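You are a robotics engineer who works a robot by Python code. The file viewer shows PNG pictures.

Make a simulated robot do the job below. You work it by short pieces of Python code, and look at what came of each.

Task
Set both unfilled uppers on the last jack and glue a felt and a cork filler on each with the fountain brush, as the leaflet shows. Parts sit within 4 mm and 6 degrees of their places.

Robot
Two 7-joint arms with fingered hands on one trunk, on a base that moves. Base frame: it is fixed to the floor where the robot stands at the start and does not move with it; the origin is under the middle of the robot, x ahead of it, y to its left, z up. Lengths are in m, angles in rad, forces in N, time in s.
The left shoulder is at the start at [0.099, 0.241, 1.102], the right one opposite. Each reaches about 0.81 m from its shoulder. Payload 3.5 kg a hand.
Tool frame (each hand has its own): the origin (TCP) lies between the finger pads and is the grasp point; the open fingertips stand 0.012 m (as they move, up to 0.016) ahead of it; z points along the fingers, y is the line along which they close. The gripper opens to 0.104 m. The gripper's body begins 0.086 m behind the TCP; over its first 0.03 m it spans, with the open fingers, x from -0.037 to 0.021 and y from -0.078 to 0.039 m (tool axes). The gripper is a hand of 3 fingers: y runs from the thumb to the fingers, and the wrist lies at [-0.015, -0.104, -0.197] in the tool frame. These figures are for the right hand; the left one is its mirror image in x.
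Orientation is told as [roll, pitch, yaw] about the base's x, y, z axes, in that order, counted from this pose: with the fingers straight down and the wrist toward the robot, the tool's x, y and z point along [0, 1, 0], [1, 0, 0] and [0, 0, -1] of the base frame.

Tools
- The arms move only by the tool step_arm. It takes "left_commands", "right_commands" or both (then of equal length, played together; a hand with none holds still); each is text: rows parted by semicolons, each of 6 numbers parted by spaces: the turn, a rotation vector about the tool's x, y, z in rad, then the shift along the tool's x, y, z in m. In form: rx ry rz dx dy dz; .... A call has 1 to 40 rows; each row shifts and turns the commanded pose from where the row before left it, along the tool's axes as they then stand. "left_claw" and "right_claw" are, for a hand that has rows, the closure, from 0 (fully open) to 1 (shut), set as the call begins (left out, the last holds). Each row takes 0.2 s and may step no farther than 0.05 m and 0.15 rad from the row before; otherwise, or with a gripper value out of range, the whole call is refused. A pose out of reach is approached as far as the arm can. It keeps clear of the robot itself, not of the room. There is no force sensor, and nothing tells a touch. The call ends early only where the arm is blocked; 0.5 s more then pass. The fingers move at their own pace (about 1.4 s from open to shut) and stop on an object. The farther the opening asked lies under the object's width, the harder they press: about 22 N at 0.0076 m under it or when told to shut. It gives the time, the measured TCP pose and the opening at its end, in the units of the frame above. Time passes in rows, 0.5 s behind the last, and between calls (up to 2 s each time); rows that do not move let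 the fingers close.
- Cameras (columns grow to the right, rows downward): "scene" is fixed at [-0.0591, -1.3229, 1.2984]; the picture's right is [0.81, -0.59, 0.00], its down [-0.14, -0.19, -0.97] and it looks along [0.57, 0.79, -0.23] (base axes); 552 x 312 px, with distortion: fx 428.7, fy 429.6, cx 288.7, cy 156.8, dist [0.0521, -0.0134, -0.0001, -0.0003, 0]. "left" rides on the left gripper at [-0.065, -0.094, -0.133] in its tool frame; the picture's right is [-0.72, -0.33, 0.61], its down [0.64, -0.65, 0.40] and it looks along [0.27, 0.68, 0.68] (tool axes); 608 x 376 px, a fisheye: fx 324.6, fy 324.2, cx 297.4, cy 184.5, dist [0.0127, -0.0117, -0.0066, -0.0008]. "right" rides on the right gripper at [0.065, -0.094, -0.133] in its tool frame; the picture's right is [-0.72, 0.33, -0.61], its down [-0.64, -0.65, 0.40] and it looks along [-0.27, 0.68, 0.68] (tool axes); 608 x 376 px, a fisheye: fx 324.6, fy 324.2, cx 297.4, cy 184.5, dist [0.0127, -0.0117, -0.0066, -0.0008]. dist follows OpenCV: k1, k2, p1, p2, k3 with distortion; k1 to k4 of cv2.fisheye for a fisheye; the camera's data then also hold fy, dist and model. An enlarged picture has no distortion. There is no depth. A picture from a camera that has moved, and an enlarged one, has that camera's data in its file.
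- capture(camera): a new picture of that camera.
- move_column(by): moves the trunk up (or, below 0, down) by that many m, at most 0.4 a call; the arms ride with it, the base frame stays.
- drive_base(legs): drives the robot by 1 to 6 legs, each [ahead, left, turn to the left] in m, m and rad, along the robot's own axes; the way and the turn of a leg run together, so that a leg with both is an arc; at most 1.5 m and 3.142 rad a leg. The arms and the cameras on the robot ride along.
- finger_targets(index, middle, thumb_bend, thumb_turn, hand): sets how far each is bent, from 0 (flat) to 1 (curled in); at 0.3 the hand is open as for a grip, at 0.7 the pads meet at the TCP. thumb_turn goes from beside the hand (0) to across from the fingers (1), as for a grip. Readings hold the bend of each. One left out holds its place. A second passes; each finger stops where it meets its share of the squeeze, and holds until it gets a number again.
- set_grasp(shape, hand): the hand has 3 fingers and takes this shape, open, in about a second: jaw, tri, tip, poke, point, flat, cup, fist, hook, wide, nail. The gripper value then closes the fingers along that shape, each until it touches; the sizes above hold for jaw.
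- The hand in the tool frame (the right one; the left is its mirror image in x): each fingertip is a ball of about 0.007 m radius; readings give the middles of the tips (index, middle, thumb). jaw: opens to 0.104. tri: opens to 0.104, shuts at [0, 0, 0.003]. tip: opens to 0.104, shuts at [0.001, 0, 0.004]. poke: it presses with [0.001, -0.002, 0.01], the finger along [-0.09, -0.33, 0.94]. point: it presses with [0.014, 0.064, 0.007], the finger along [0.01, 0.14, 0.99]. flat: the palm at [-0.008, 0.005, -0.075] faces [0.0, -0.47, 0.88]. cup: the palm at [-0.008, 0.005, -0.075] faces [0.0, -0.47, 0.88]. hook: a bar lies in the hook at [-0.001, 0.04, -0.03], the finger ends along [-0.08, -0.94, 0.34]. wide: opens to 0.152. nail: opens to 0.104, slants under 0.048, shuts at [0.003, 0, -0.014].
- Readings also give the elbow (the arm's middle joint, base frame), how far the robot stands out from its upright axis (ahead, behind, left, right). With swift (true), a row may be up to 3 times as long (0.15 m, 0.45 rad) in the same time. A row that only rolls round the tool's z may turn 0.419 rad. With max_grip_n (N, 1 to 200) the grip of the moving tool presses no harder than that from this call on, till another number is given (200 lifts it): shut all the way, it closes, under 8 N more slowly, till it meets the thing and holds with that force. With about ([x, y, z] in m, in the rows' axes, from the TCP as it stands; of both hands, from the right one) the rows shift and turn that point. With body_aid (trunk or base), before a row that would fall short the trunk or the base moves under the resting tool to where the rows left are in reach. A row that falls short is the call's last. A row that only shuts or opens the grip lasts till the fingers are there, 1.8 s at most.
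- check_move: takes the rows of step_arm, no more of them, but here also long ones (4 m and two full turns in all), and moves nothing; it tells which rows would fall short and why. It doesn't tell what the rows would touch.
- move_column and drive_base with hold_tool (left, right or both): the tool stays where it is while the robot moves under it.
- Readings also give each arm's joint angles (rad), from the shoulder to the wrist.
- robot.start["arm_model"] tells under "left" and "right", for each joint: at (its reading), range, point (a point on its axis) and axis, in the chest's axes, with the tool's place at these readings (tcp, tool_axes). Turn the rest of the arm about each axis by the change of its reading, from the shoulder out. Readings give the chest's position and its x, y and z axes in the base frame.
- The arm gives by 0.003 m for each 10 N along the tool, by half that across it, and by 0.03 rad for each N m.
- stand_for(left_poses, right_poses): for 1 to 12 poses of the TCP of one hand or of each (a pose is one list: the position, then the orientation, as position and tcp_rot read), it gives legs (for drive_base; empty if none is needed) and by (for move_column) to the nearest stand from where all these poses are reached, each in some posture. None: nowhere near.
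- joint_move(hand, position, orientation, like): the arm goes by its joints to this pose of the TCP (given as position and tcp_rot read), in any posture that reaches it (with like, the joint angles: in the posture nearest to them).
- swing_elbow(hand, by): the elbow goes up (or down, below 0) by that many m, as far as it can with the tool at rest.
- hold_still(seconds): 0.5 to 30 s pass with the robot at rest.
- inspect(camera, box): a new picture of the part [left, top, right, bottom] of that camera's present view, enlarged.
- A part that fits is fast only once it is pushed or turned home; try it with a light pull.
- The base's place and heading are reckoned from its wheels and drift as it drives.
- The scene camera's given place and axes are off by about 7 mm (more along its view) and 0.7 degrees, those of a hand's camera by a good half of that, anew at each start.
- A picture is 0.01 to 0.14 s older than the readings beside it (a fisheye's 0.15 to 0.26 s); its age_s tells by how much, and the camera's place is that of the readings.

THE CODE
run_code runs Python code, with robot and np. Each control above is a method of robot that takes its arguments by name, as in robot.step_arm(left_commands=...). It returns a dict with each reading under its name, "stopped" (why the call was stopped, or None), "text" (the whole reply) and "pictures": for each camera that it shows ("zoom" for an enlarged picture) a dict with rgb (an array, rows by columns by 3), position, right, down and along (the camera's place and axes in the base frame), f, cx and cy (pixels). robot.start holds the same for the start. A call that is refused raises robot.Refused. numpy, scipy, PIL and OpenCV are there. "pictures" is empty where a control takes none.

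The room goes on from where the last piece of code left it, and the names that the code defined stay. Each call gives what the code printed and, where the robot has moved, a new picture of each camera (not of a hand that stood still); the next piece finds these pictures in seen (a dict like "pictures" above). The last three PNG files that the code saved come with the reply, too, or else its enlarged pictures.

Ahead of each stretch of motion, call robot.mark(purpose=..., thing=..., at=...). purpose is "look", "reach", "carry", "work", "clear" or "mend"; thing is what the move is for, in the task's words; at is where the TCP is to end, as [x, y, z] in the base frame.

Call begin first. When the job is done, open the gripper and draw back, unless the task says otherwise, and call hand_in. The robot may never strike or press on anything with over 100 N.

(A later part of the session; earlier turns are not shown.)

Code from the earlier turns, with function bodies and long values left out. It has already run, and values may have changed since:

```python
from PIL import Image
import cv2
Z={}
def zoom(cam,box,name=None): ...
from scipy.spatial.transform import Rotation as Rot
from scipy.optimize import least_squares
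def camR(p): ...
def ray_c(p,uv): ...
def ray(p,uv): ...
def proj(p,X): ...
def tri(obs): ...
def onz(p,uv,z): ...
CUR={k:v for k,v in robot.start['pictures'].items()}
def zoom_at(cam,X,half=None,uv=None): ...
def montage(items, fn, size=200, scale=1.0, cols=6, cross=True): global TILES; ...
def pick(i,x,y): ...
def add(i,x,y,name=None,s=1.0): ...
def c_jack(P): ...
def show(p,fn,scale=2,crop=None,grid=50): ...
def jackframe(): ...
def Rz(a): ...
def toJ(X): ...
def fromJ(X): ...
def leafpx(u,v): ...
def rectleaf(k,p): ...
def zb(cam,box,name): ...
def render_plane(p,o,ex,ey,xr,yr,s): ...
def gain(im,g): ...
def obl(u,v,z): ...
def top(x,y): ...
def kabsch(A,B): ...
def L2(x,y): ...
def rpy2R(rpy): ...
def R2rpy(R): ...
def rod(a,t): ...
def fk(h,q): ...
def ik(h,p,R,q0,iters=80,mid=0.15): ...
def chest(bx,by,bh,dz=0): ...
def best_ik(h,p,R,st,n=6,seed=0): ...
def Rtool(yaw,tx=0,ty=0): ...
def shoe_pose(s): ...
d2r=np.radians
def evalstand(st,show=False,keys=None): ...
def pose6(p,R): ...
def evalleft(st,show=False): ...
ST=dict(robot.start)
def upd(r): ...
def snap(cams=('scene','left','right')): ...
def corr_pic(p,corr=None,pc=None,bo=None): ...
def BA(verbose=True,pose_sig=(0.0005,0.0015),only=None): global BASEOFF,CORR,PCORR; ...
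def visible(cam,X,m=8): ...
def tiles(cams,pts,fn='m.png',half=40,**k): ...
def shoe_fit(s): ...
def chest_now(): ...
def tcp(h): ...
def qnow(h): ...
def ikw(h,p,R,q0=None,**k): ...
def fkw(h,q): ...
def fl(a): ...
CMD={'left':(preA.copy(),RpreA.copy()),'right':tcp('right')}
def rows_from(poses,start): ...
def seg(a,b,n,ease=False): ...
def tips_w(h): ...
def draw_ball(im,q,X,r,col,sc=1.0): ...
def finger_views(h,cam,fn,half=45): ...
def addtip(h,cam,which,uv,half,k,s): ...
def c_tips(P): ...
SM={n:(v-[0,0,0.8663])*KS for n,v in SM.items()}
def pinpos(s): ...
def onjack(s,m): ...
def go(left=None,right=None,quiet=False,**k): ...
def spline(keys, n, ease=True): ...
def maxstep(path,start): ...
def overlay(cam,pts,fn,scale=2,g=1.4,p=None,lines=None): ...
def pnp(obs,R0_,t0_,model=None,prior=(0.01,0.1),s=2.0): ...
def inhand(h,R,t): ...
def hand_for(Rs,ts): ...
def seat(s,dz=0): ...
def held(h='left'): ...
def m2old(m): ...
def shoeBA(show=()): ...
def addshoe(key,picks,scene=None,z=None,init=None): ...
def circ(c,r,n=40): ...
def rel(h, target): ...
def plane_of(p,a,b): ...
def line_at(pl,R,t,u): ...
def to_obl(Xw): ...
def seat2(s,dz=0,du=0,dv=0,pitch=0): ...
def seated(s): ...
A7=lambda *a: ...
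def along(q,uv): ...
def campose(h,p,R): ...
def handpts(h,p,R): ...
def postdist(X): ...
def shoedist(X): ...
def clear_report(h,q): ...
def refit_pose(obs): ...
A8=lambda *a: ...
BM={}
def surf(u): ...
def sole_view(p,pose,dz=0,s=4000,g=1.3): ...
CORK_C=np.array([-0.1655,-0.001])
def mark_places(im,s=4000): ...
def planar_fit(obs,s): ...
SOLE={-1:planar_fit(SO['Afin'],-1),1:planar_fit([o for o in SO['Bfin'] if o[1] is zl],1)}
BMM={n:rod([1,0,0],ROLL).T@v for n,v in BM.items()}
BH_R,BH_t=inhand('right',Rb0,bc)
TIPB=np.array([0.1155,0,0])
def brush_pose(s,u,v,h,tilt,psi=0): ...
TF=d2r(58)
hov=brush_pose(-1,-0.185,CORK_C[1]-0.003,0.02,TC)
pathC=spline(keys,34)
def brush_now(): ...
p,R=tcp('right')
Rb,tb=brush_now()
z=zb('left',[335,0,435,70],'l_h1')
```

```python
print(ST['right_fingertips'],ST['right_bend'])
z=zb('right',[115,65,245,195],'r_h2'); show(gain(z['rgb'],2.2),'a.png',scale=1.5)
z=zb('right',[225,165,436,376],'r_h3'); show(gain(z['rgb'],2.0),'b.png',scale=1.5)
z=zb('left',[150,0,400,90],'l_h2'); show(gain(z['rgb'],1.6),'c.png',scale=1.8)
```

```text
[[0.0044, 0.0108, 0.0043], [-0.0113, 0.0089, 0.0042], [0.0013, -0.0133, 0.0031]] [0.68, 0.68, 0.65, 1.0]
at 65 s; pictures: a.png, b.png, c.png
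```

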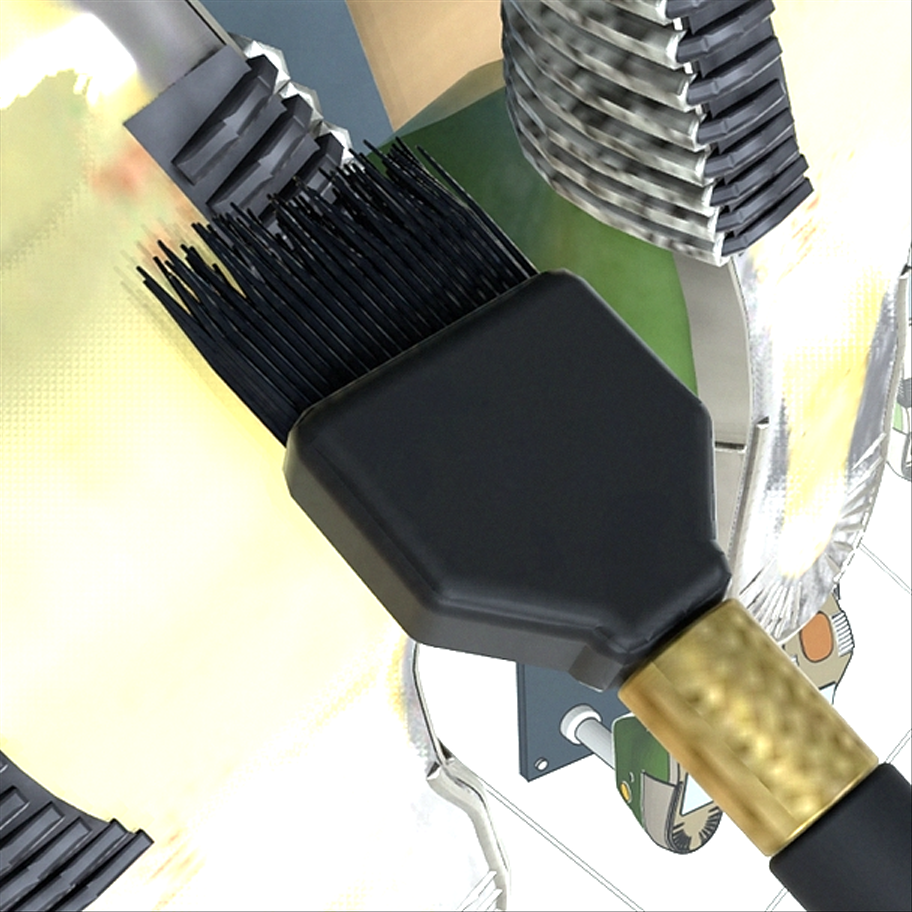

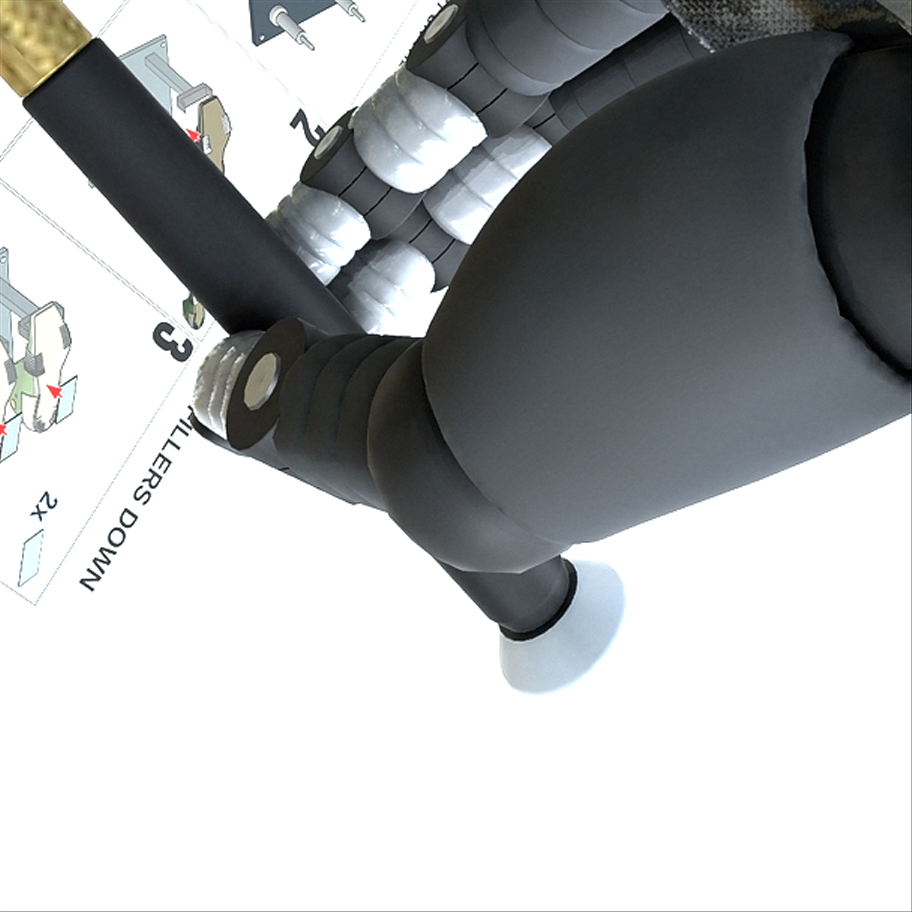

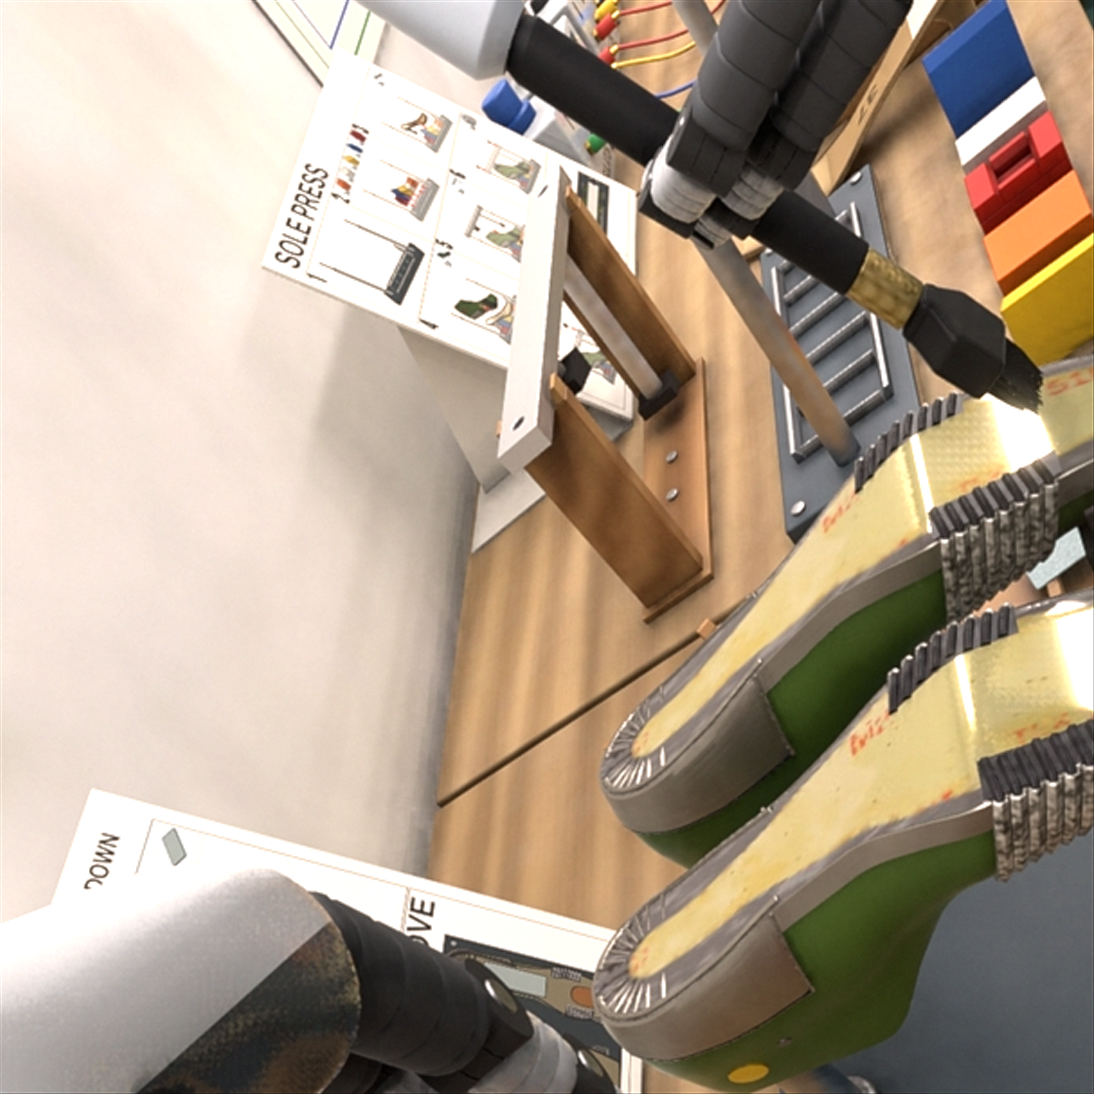

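```python
BMM.update({'FL':np.array([0.0989,0.0134,0.005]),'FR':np.array([0.0989,-0.0134,0.005]),'SL':np.array([0.0824,0.0144,0.005]),'SR':np.array([0.0824,-0.0144,0.005]),'TL':np.array([0.1164,0.0126,0.0]),'TR':np.array([0.1164,-0.0126,0.0]),'h0':np.array([0.0515,0,0]),'h1':np.array([-0.0565,0,0]),'end':np.array([-0.1203,0,0])})
def tool_avg():
    p,R=tcp('right'); return p,R
def fit_brush(obs,lines=(),init=None,verbose=True):
    R0_,t0_=init or brush_now(); p,Rt=tcp('right'); F_=tips_w('right')
    def pose(x): return Rot.from_rotvec(x[3:]).as_matrix()@R0_,t0_+x[:3]
    qs=[(n,corr_pic(z),np.array(uv),s) for n,z,uv,s in obs]; pls=[plane_of(z,a,b) for z,a,b in lines]
    def f(x):
        R,t=pose(x); r=[np.cross(R@BMM[n]+t-q['position'],ray(q,uv)[0])/s for n,q,uv,s in qs]
        for n_,d in pls: r.append([(n_@(R@[u,0,0]+t)-d)/0.0005 for u in (-0.05,0.05)])
        r.append(x[:3]/0.003); r.append(x[3:]/0.3)
        return np.concatenate(r)
    sol=least_squares(f,np.zeros(6),x_scale=1e-3); R,t=pose(sol.x); hr,ht=inhand('right',R,t)
    if verbose: print('in hand t',(ht*1000).round(1),'axis',hr[:,0].round(3),'row',hr[:,1].round(3),'tip tool',((ht+hr@TIPB)*1000).round(1),'max res',np.abs(sol.fun).max().round(1))
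    return R,t
def tip_on(s,R,t):
    Rs,ts=SOLE[s]; out=[]
    for m in (TIPB+[0,0.0126,0],TIPB,TIPB-[0,0.0126,0]):
        x=Rs.T@(R@m+t-ts); out.append([x[0],x[1],x[2]-float(surf(x[0]))])
    ax=Rs.T@R[:,0]; print('tip u,v,h mm',(np.array(out)*1000).round(1).tolist(),'axis',ax.round(3)); return np.array(out)
A5=lambda *a:np.array(a)/1.5
obs=[(n,Z['r_h2'],A5(*xy),s) for n,xy,s in [('FL',(300,417),5e-4),('FR',(563,272),5e-4),('SL',(431,598),5e-4),('SR',(705,407),5e-4),('TL',(140,268),1e-3),('TR',(420,147),1e-3),('h0',(822,812),7e-4)]]
obs+=[('h0',Z['l_h2'],A8(858,270),7e-4),('h1',Z['l_h2'],A8(515,45),1e-3),('h1',Z['r_h3'],A5(541,603),1.5e-3)]
Rb,tb=fit_brush(obs,[(Z['l_h2'],A8(530,52),A8(850,264)),(Z['r_h3'],A5(65,75),A5(270,280))])
tip_on(-1,Rb,tb)
overlay('left',{n:tb+Rb@BMM[n] for n in BMM},'b.png',scale=1.8,p=Z['l_h1'],g=1.4)
```

```text
in hand t [-2.2  0.1  1.5] axis [ 0.99   0.142 -0.011] row [ 0.141 -0.969  0.205] tip tool [112.1  16.5   0.2] max res 3.0
tip u,v,h mm [[-182.1, 3.0, 20.2], [-180.3, 15.4, 20.9], [-178.4, 27.9, 21.7]] axis [-0.44   0.142 -0.887]
at 65 s; pictures: b.png
```

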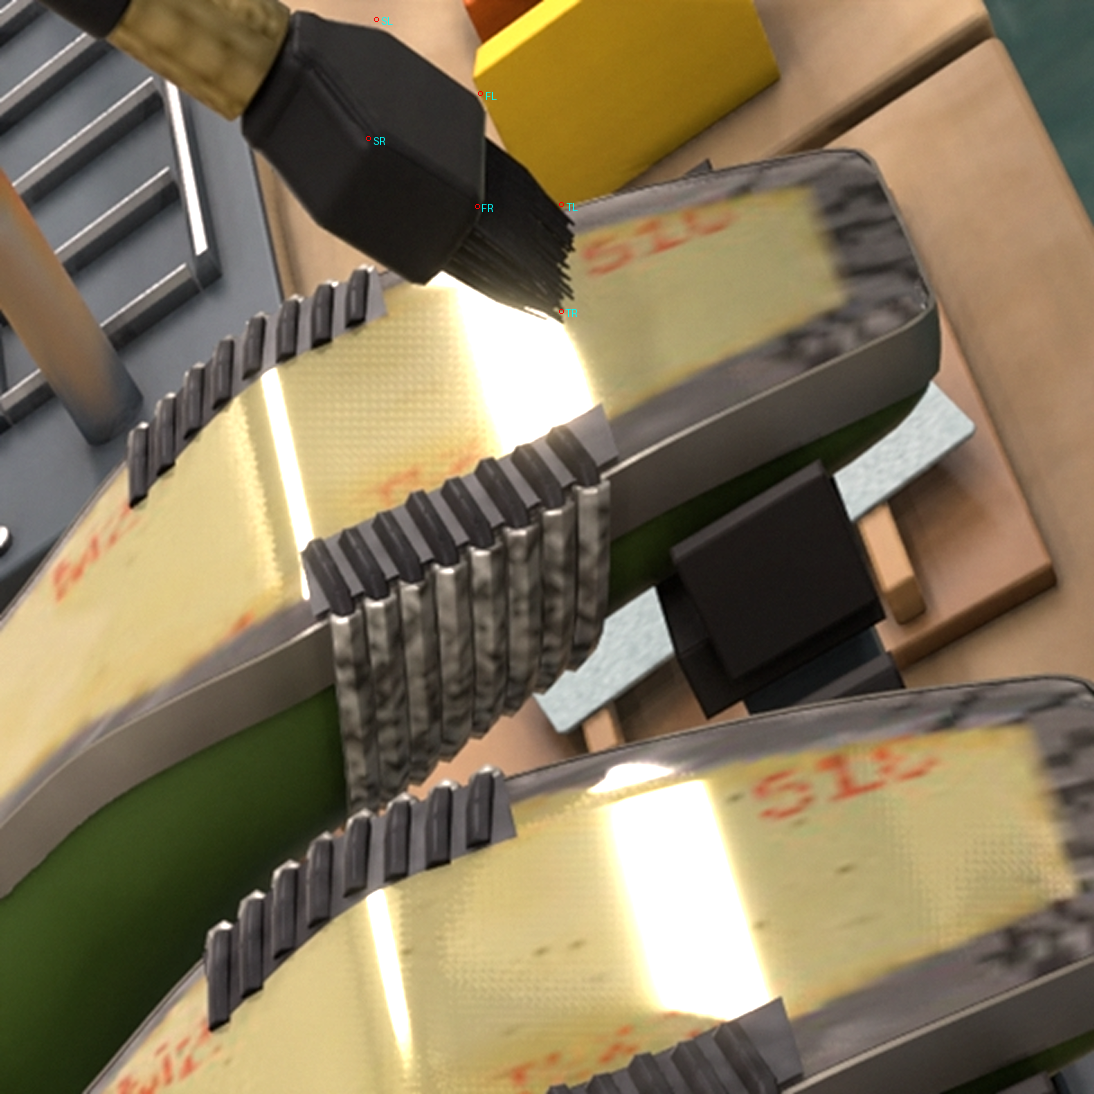

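```python
BH_R,BH_t=inhand('right',Rb,tb)
TC=d2r(61)
tgt=rel('right',brush_pose(-1,-0.186,CORK_C[1]-0.003,0.0045,TC))
print(robot.check_move(right_commands=rows_from([tgt],CMD['right']))['text'])
path=seg(CMD['right'],tgt,6,'out')
robot.mark(purpose='work',thing='glue for the cork and felt fillers on the right upper',at=fl(brush_pose(-1,-0.019,0,0,TF)[0]))
go(right=path+[path[-1]])
print(ST['right_fingertips'])
def brush_views(s,u0=None,tag='',lhalf=36):
    snap(('right','left'))
    Rb,tb=brush_now(); tip=tb+Rb@TIPB; Rs,ts=SOLE[s]
    zr=zoom_at('right',None,half=75,uv=proj(corr_pic(CUR['right']),tip-0.012*Rb[:,0])[0]); Z['br_r']=zr
    zl=zoom_at('left',None,half=lhalf,uv=proj(corr_pic(CUR['left']),tip-0.015*Rb[:,0])[0]); Z['br_l']=zl
    pts={n:tb+Rb@BMM[n] for n in BMM}|{n:Rs@SM[n]+ts for n in ['sRf','sLf','sLb','sRb']}
    overlay('right',pts,'a.png',scale=1.5,p=zr,g=1.3); overlay('left',pts,'b.png',scale=1.5,p=zl,g=1.3)
    tip_on(s,Rb,tb)
brush_views(-1)
```

```text
every row is in reach
right fingertips at the last pose, as now bent (base frame): [[0.605, -0.412, 1.126], [0.612, -0.412, 1.139], [0.6, -0.434, 1.134]]
right t 67.1 at [ 0.602  -0.4194  1.1334] err mm [ 0.9  1.3 -0.3] rot deg [ 0.12 -0.03  0.15] open 0.0069 q [2.135, 0.702, -1.251, 2.33, 1.162, -1.358, -0.234] elbow [0.3981, -0.7269, 1.1933]
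[[0.0067, 0.0097, 0.0032], [-0.0101, 0.0108, 0.0054], [-0.0024, -0.0134, 0.0027]]
tip u,v,h mm [[-185.3, -16.5, 3.6], [-185.4, -3.9, 3.7], [-185.5, 8.7, 3.7]] axis [-0.479  0.001 -0.878]
at 67 s; pictures: scene, right, a.png, b.png
```

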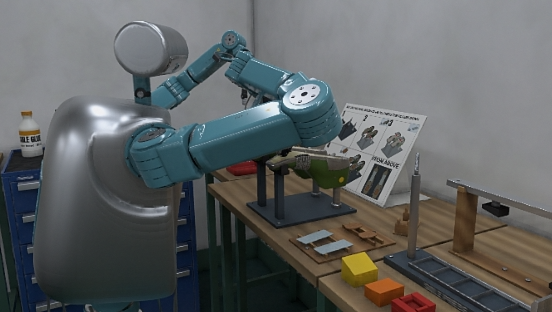

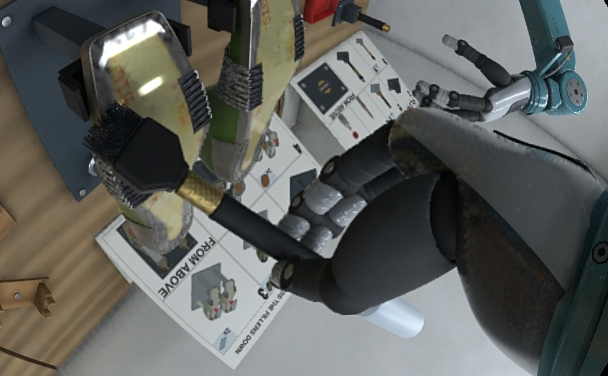

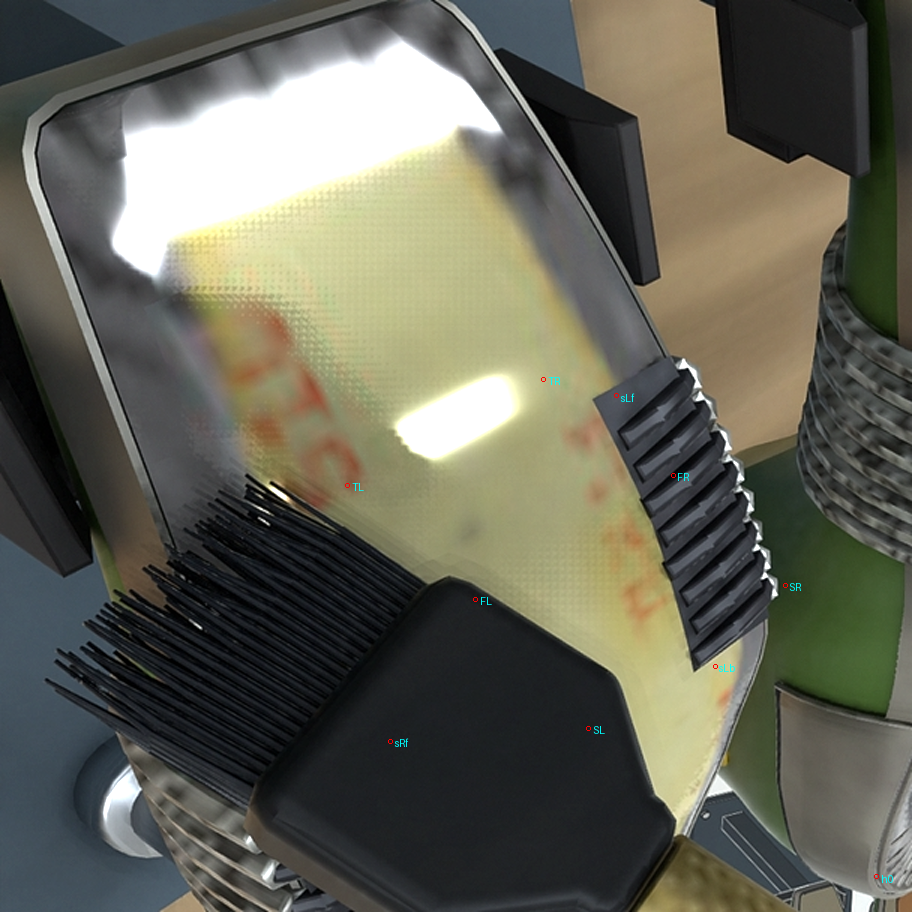

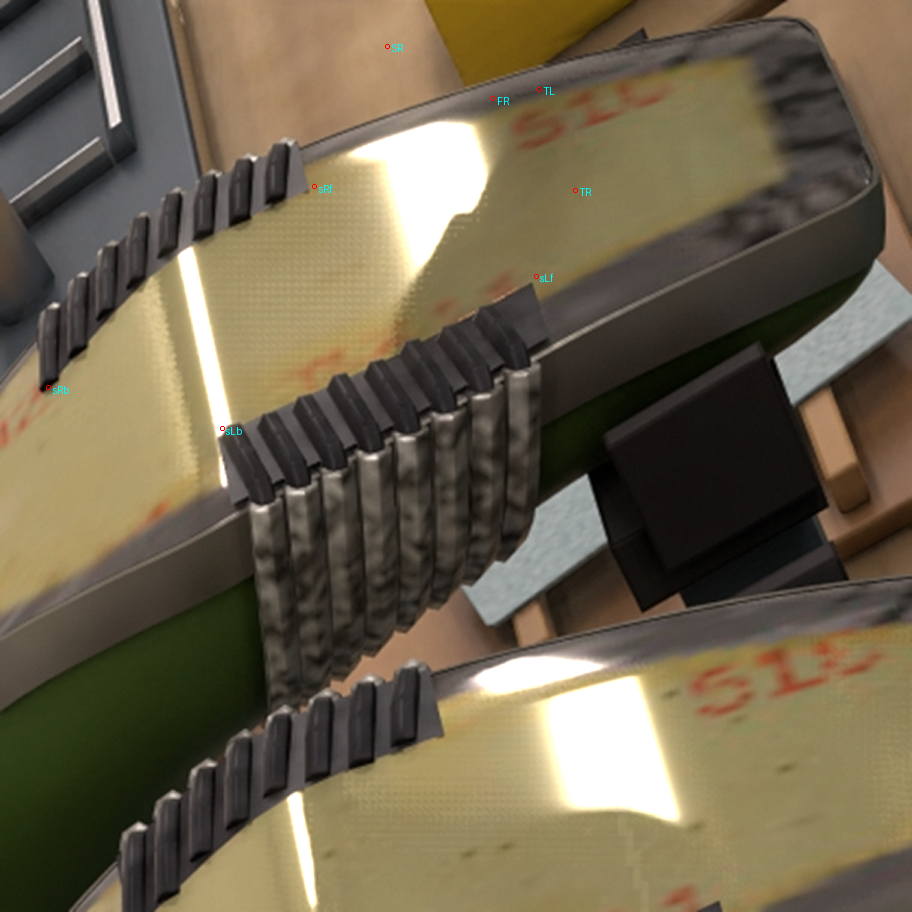

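```python
z=zb('right',[75,85,245,255],'r_h4'); show(gain(z['rgb'],2.0),'a.png',scale=1.5)
z=zb('left',[280,0,420,40],'l_h4'); show(gain(z['rgb'],1.5),'b.png',scale=1.8)
snap(('scene',)); z=zb('scene',[262,118,332,170],'s_h4'); show(gain(z['rgb'],1.5),'c.png',scale=2.2)
```

```text
at 67 s; pictures: a.png, b.png, c.png
```

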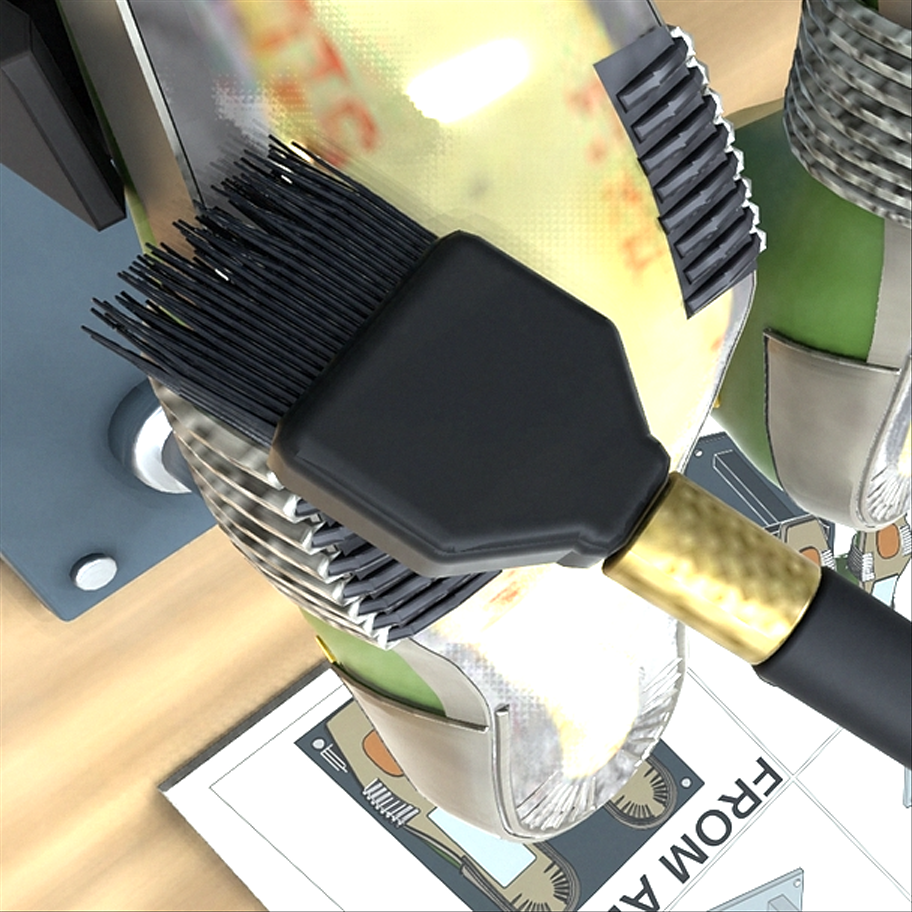

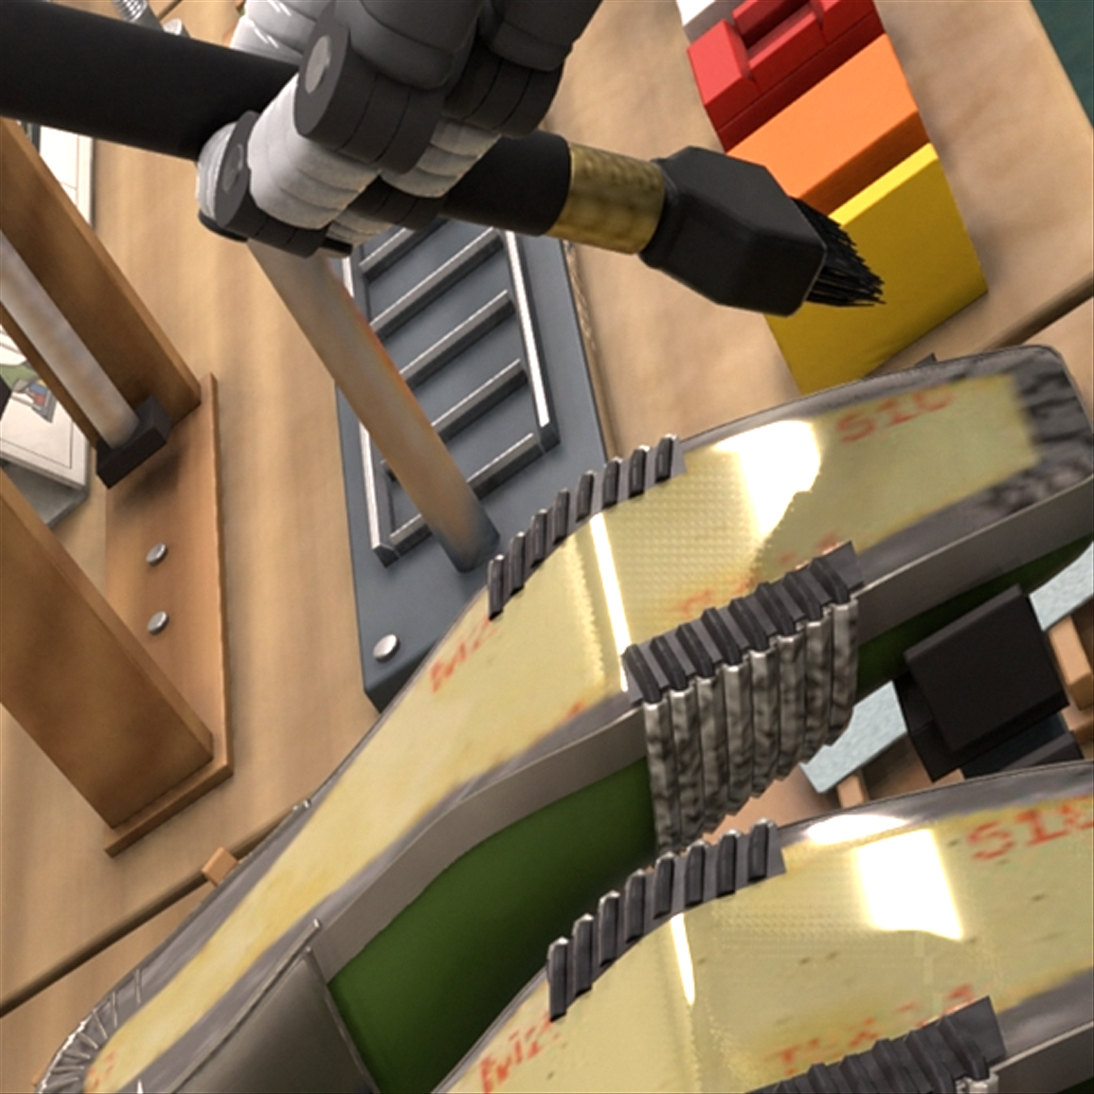

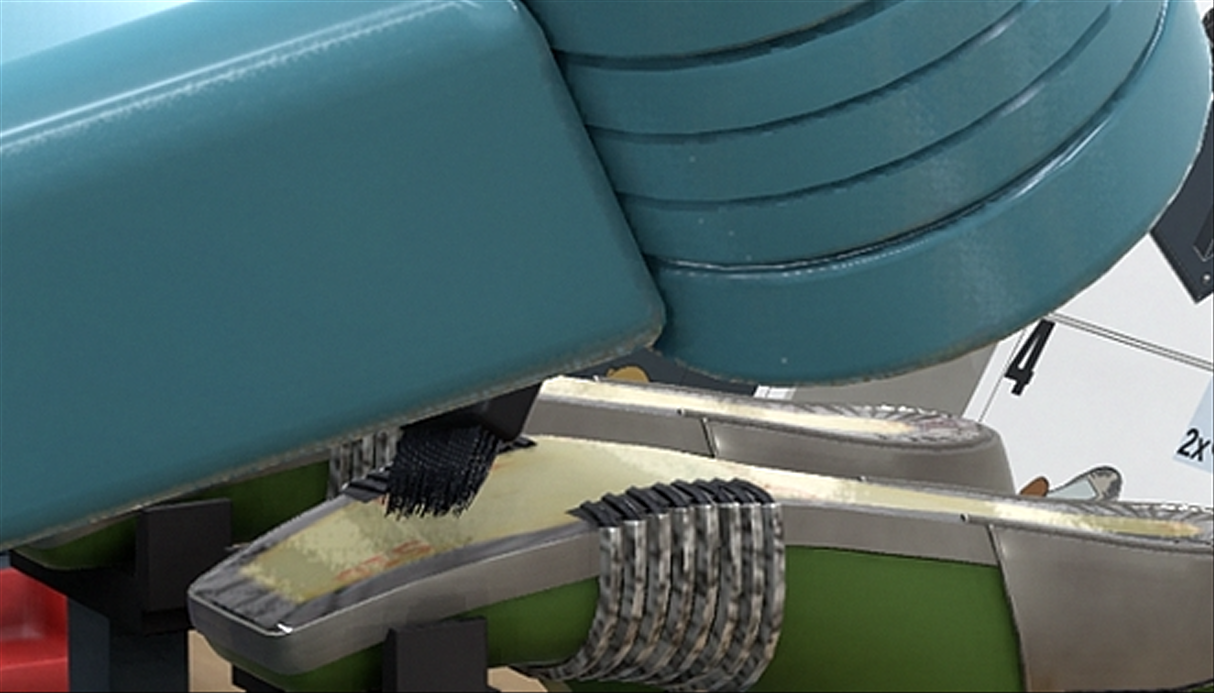

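```python
obs=[(n,Z['r_h4'],A5(*xy),s) for n,xy,s in [('FL',(280,430),5e-4),('FR',(460,233),5e-4),('SL',(432,548),5e-4),('SR',(612,322),5e-4),('TL',(82,328),1e-3),('TR',(275,137),1e-3),('h0',(789,617),7e-4)]]
obs+=[('h0',Z['l_h4'],A8(556,188),7e-4),('TL',Z['s_h4'],np.array([462,514])/2.2,2e-3),('TR',Z['s_h4'],np.array([388,512])/2.2,2e-3)]
Rb,tb=fit_brush(obs,[(Z['l_h4'],A8(10,58),A8(540,183))])
tip_on(-1,Rb,tb)
hr,ht=inhand('right',Rb,tb)
for F_ in ST['right_fingertips']:
    d=np.array(F_)-ht; d-=hr[:,0]*(d@hr[:,0]); print('pad from axis',(d*1000).round(1),round(np.linalg.norm(d)*1000,1))
overlay('left',{n:tb+Rb@BMM[n] for n in BMM},'b.png',scale=1.8,p=Z['l_h4'],g=1.4)
```

```text
in hand t [-0.6 -4.8  3.3] axis [ 0.988 -0.137 -0.068] row [-0.12  -0.968  0.22 ] tip tool [113.6 -20.7  -4.6] max res 2.8
tip u,v,h mm [[-192.4, -51.4, 17.6], [-194.2, -39.2, 15.8], [-196.0, -27.0, 14.0]] axis [-0.557 -0.258 -0.789]
pad from axis [ 2.1 15.2  0.3] 15.4
pad from axis [ 2.  14.   1.3] 14.2
pad from axis [-1.3 -8.7 -0.6] 8.8
at 67 s; pictures: b.png
```

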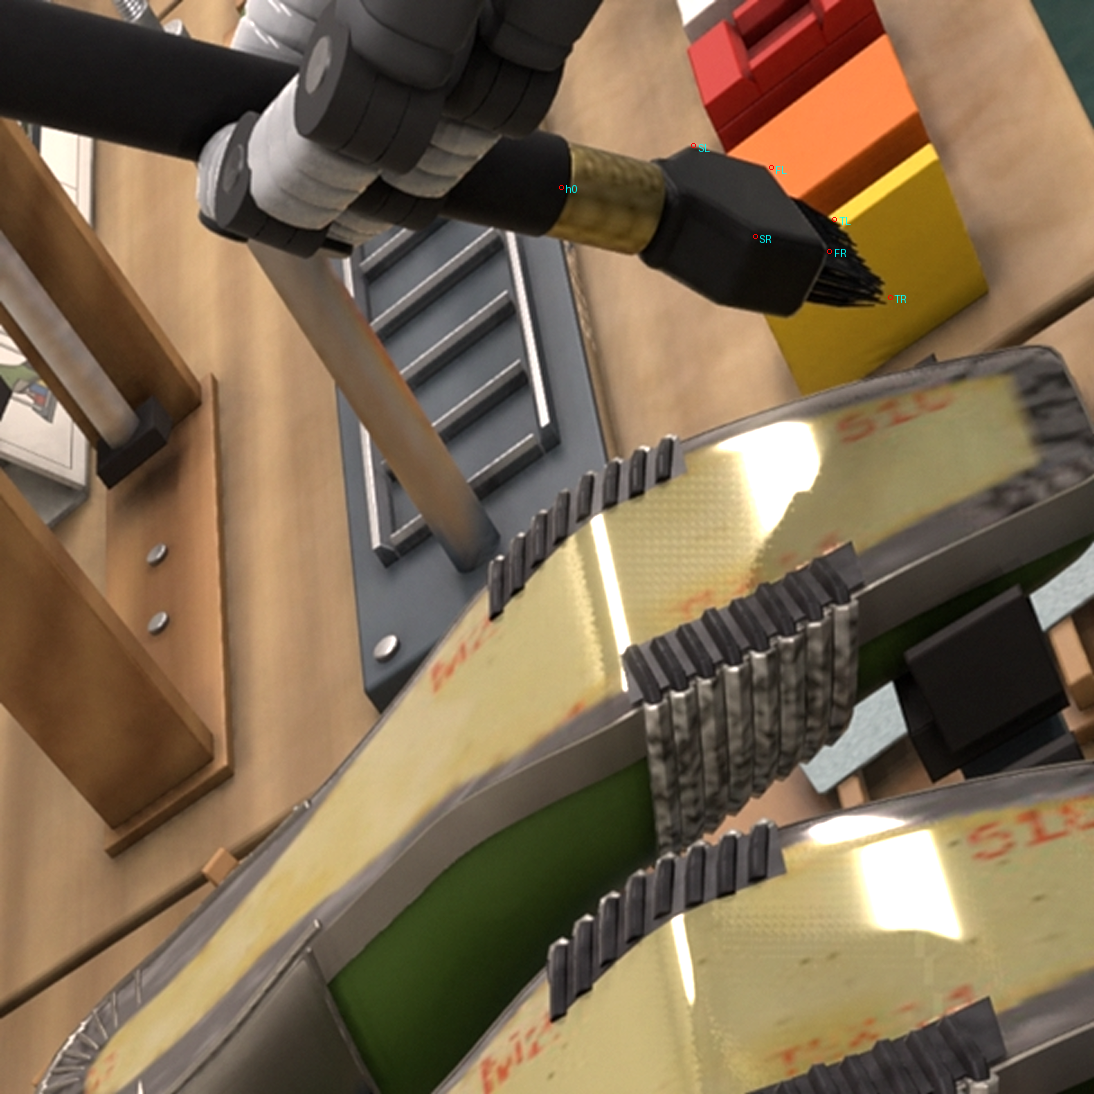

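```python
BH_R,BH_t=inhand('right',Rb,tb)
old=CUR['right']['rgb'].copy()
r=upd(robot.hold_still(seconds=1.0)); print(ST['time'],tcp('right')[0],ST['right_opening'],ST['right_fingertips'],ST['right_bend'])
brush_views(-1)
```

```text
68.1 [ 0.602  -0.4194  1.1334] 0.0071 [[0.0076, 0.0103, 0.0045], [-0.0094, 0.0105, 0.004], [0.001, -0.0135, 0.0031]] [0.68, 0.67, 0.65, 1.0]
tip u,v,h mm [[-192.4, -51.4, 17.6], [-194.2, -39.2, 15.8], [-196.0, -27.0, 14.0]] axis [-0.557 -0.258 -0.789]
at 68 s; pictures: scene, a.png, b.png
```

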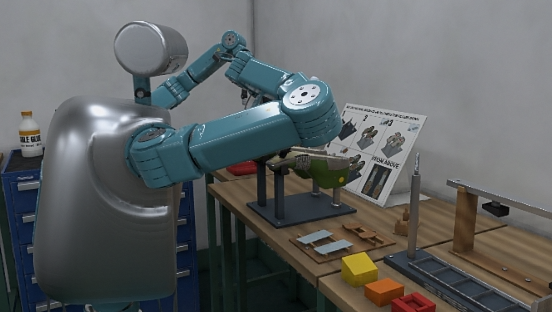

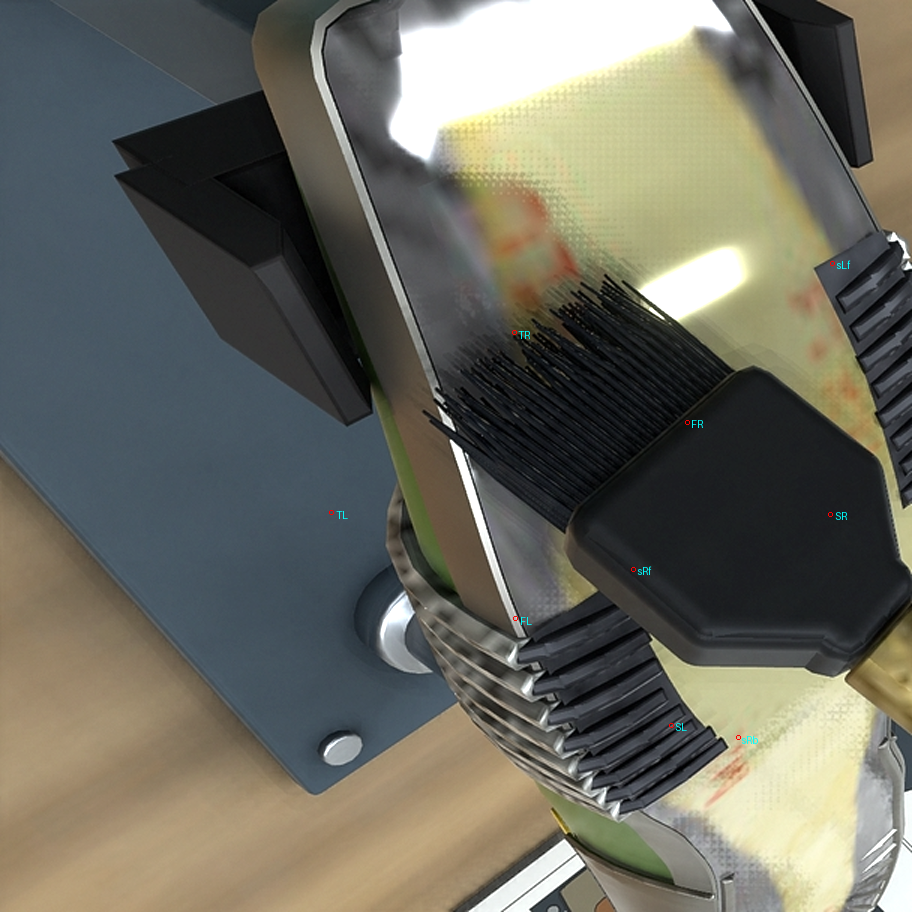

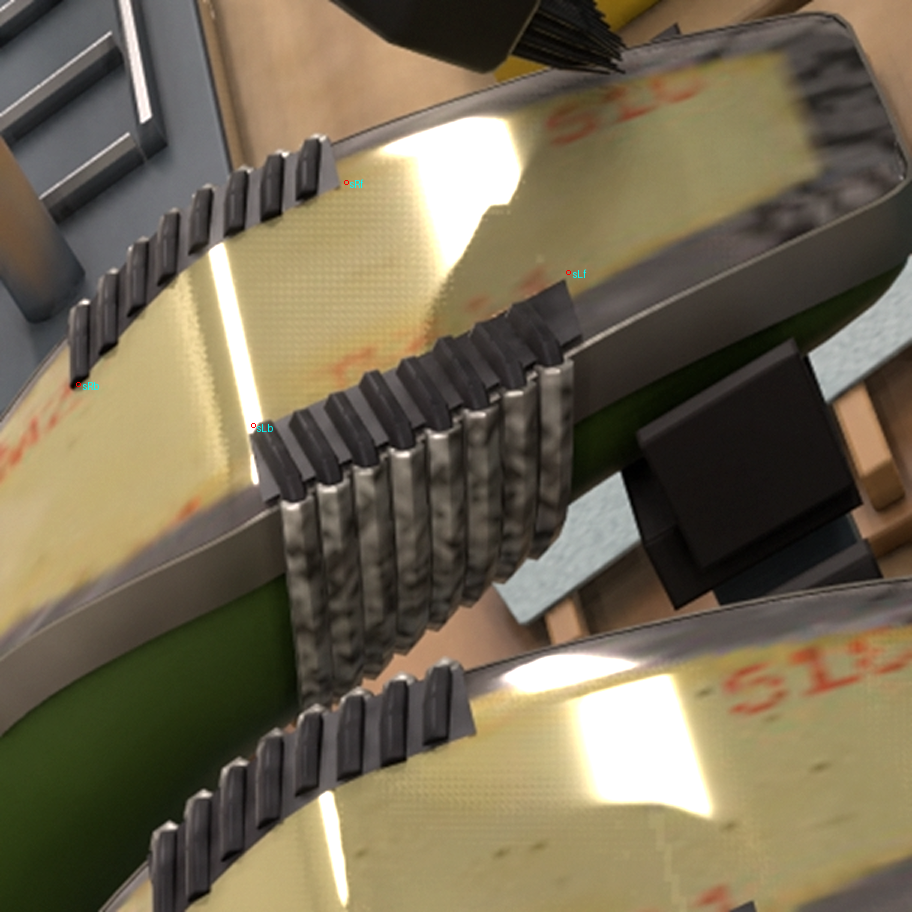

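```python
def ferrule():
    z=zoom('right',[150,120,270,240]); im=z['rgb']; hsv=cv2.cvtColor(im,cv2.COLOR_RGB2HSV)
    return z
LOG=[]
def logit():
    r=robot.capture(camera='right'); LOG.append(r['pictures']['right']['rgb'][60:300,70:330].copy())
    f=np.array(ST['right_fingertips'])*1000; print(ST['time'],ST['right_opening'],f.round(1).tolist())
logit()
robot.mark(purpose='mend',thing='grip on the fountain brush',at=fl(tcp('right')[0]))
go(right=[CMD['right']]*2,max_grip_n=12,quiet=True); logit()
for k in range(3):
    upd(robot.hold_still(seconds=0.5)); logit()
Image.fromarray(gain(np.hstack(LOG),1.6)).save('a.png')
```

```text
68.1 0.0071 [[7.6, 10.3, 4.5], [-9.4, 10.5, 4.0], [1.0, -13.5, 3.1]]
69.0 0.0077 [[5.4, 10.7, 3.3], [-12.0, 8.9, 4.4], [2.1, -14.5, 2.8]]
69.5 0.0077 [[6.4, 11.7, 3.3], [-10.4, 8.5, 4.4], [2.1, -14.5, 2.8]]
70.0 0.0091 [[6.4, 11.7, 3.3], [-10.6, 10.0, 4.6], [0.8, -13.5, 2.9]]
70.5 0.0091 [[6.4, 11.7, 3.3], [-10.6, 10.0, 4.6], [0.8, -13.5, 2.9]]
at 70 s; pictures: scene, a.png
```

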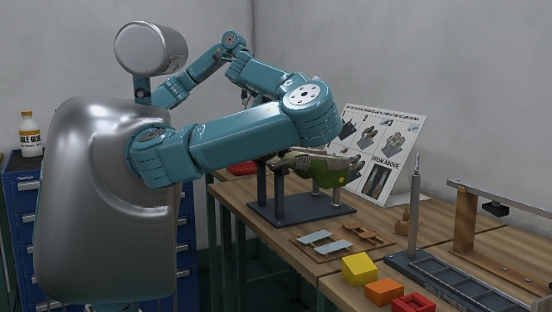

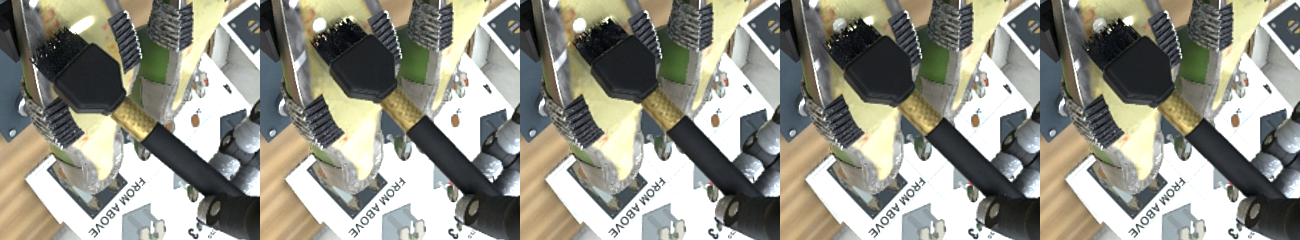

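```python
snap(('right','left'))
z=zb('right',[85,45,255,215],'r_h5'); show(gain(z['rgb'],1.3),'a.png',scale=1.8)
z=zb('left',[300,0,420,60],'l_h5'); show(gain(z['rgb'],1.2),'b.png',scale=1.8)
```

```text
at 70 s; pictures: a.png, b.png
```

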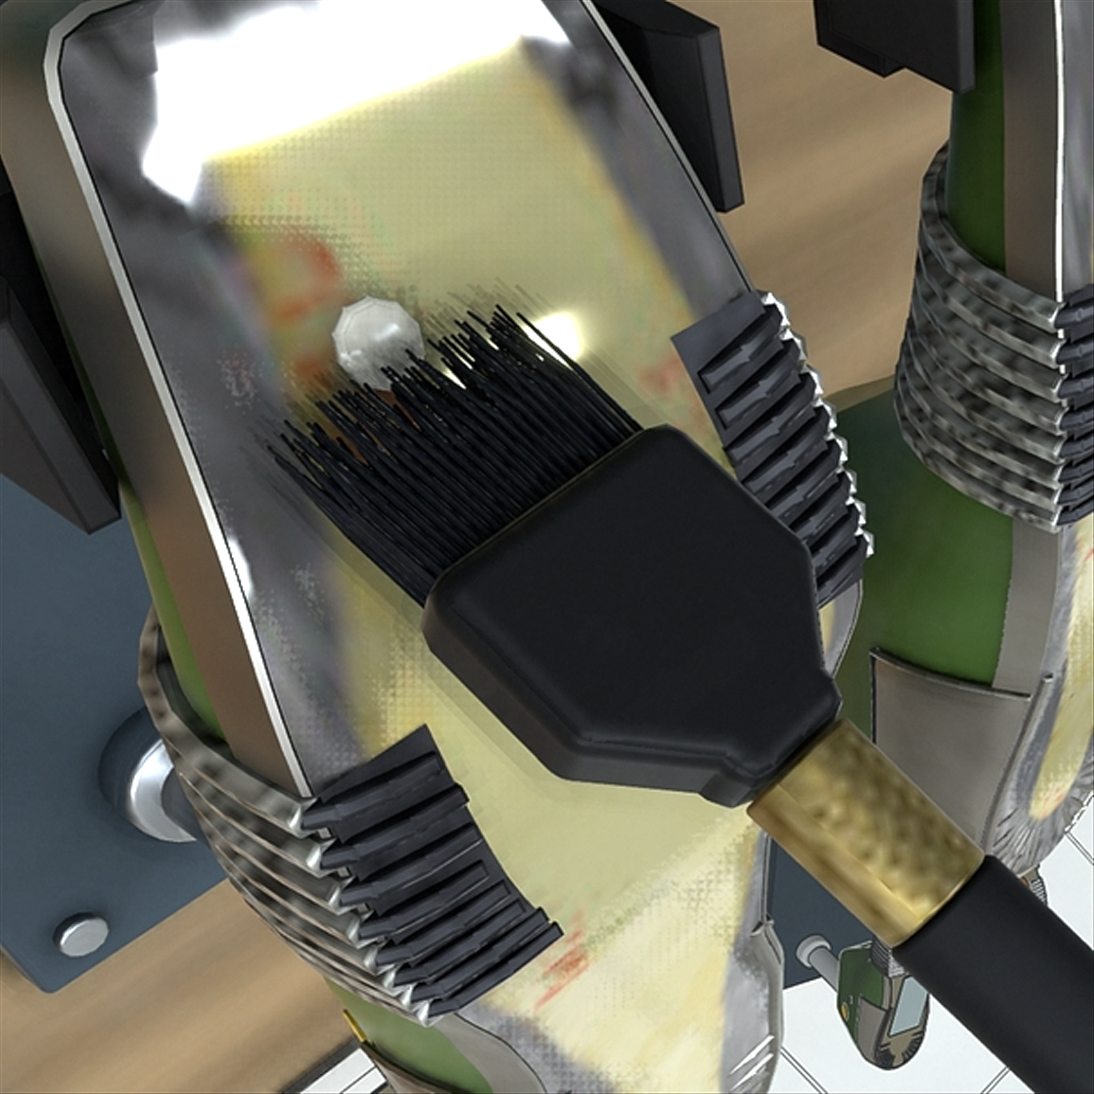

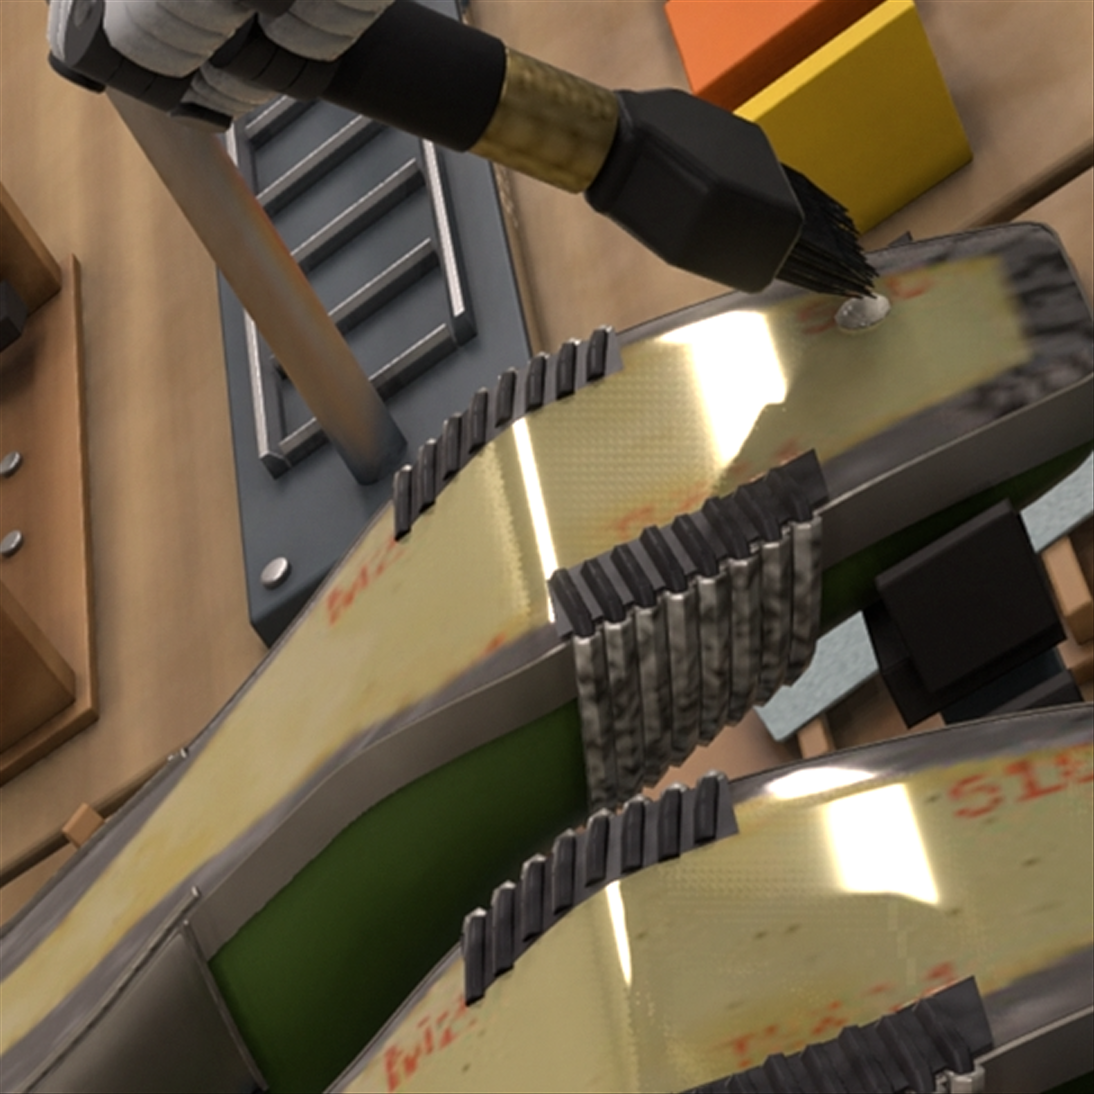

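```python
obs=[(n,Z['r_h5'],A8(*xy),s) for n,xy,s in [('FL',(438,578),5e-4),('FR',(668,427),5e-4),('SL',(573,742),5e-4),('SR',(806,545),5e-4),('TL',(270,448),1e-3),('TR',(505,307),1e-3),('h0',(943,903),7e-4)]]
obs+=[('h0',Z['l_h5'],A8(486,97),7e-4),('FR',Z['l_h5'],A8(797,222),1e-3),('SR',Z['l_h5'],A8(714,182),1e-3),('TR',Z['l_h5'],A8(872,292),1.5e-3)]
Rb,tb=fit_brush(obs,[(Z['l_h5'],A8(350,48),A8(480,95))])
tip_on(-1,Rb,tb)
X,res=tri([(corr_pic(Z['r_h5']),A8(378,342)),(corr_pic(Z['l_h5']),A8(863,312))]); m=SOLE[-1][0].T@(X-SOLE[-1][1]); print('bead',m,m[2]-surf(m[0]),res)
for n,a,b in [('sRf',(426,724),(622,371)),('sLf',(671,339),(815,449)),('sRb',(560,935),(402,543))]:
    X,res=tri([(corr_pic(Z['r_h5']),A8(*a)),(corr_pic(Z['l_h5']),A8(*b))]); print(n,SOLE[-1][0].T@(X-SOLE[-1][1])-SM[n],res)
Image.fromarray(np.hstack([mark_places(sole_view(Z['l_h5'],SOLE[-1])),mark_places(sole_view(Z['r_h5'],SOLE[-1]))])).save('a.png')
```

```text
in hand t [ 0.5 -3.9  4.5] axis [ 0.995  0.059 -0.083] row [ 0.074 -0.98   0.184] tip tool [115.4   3.   -5.1] max res 2.8
tip u,v,h mm [[-192.8, -29.0, 9.5], [-193.0, -16.4, 8.8], [-193.2, -3.8, 8.1]] axis [-0.553 -0.065 -0.831]
bead [-0.1899 -0.0123  0.1597] -0.00219403305168292 [0.0002 0.0002]
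sRf [ 0.0013 -0.0018 -0.0013] [0.0001 0.0001]
sLf [ 0.0009 -0.0018 -0.0019] [0.0001 0.0001]
sRb [ 0.0012 -0.002  -0.0016] [0.0006 0.0006]
at 70 s; pictures: a.png
```

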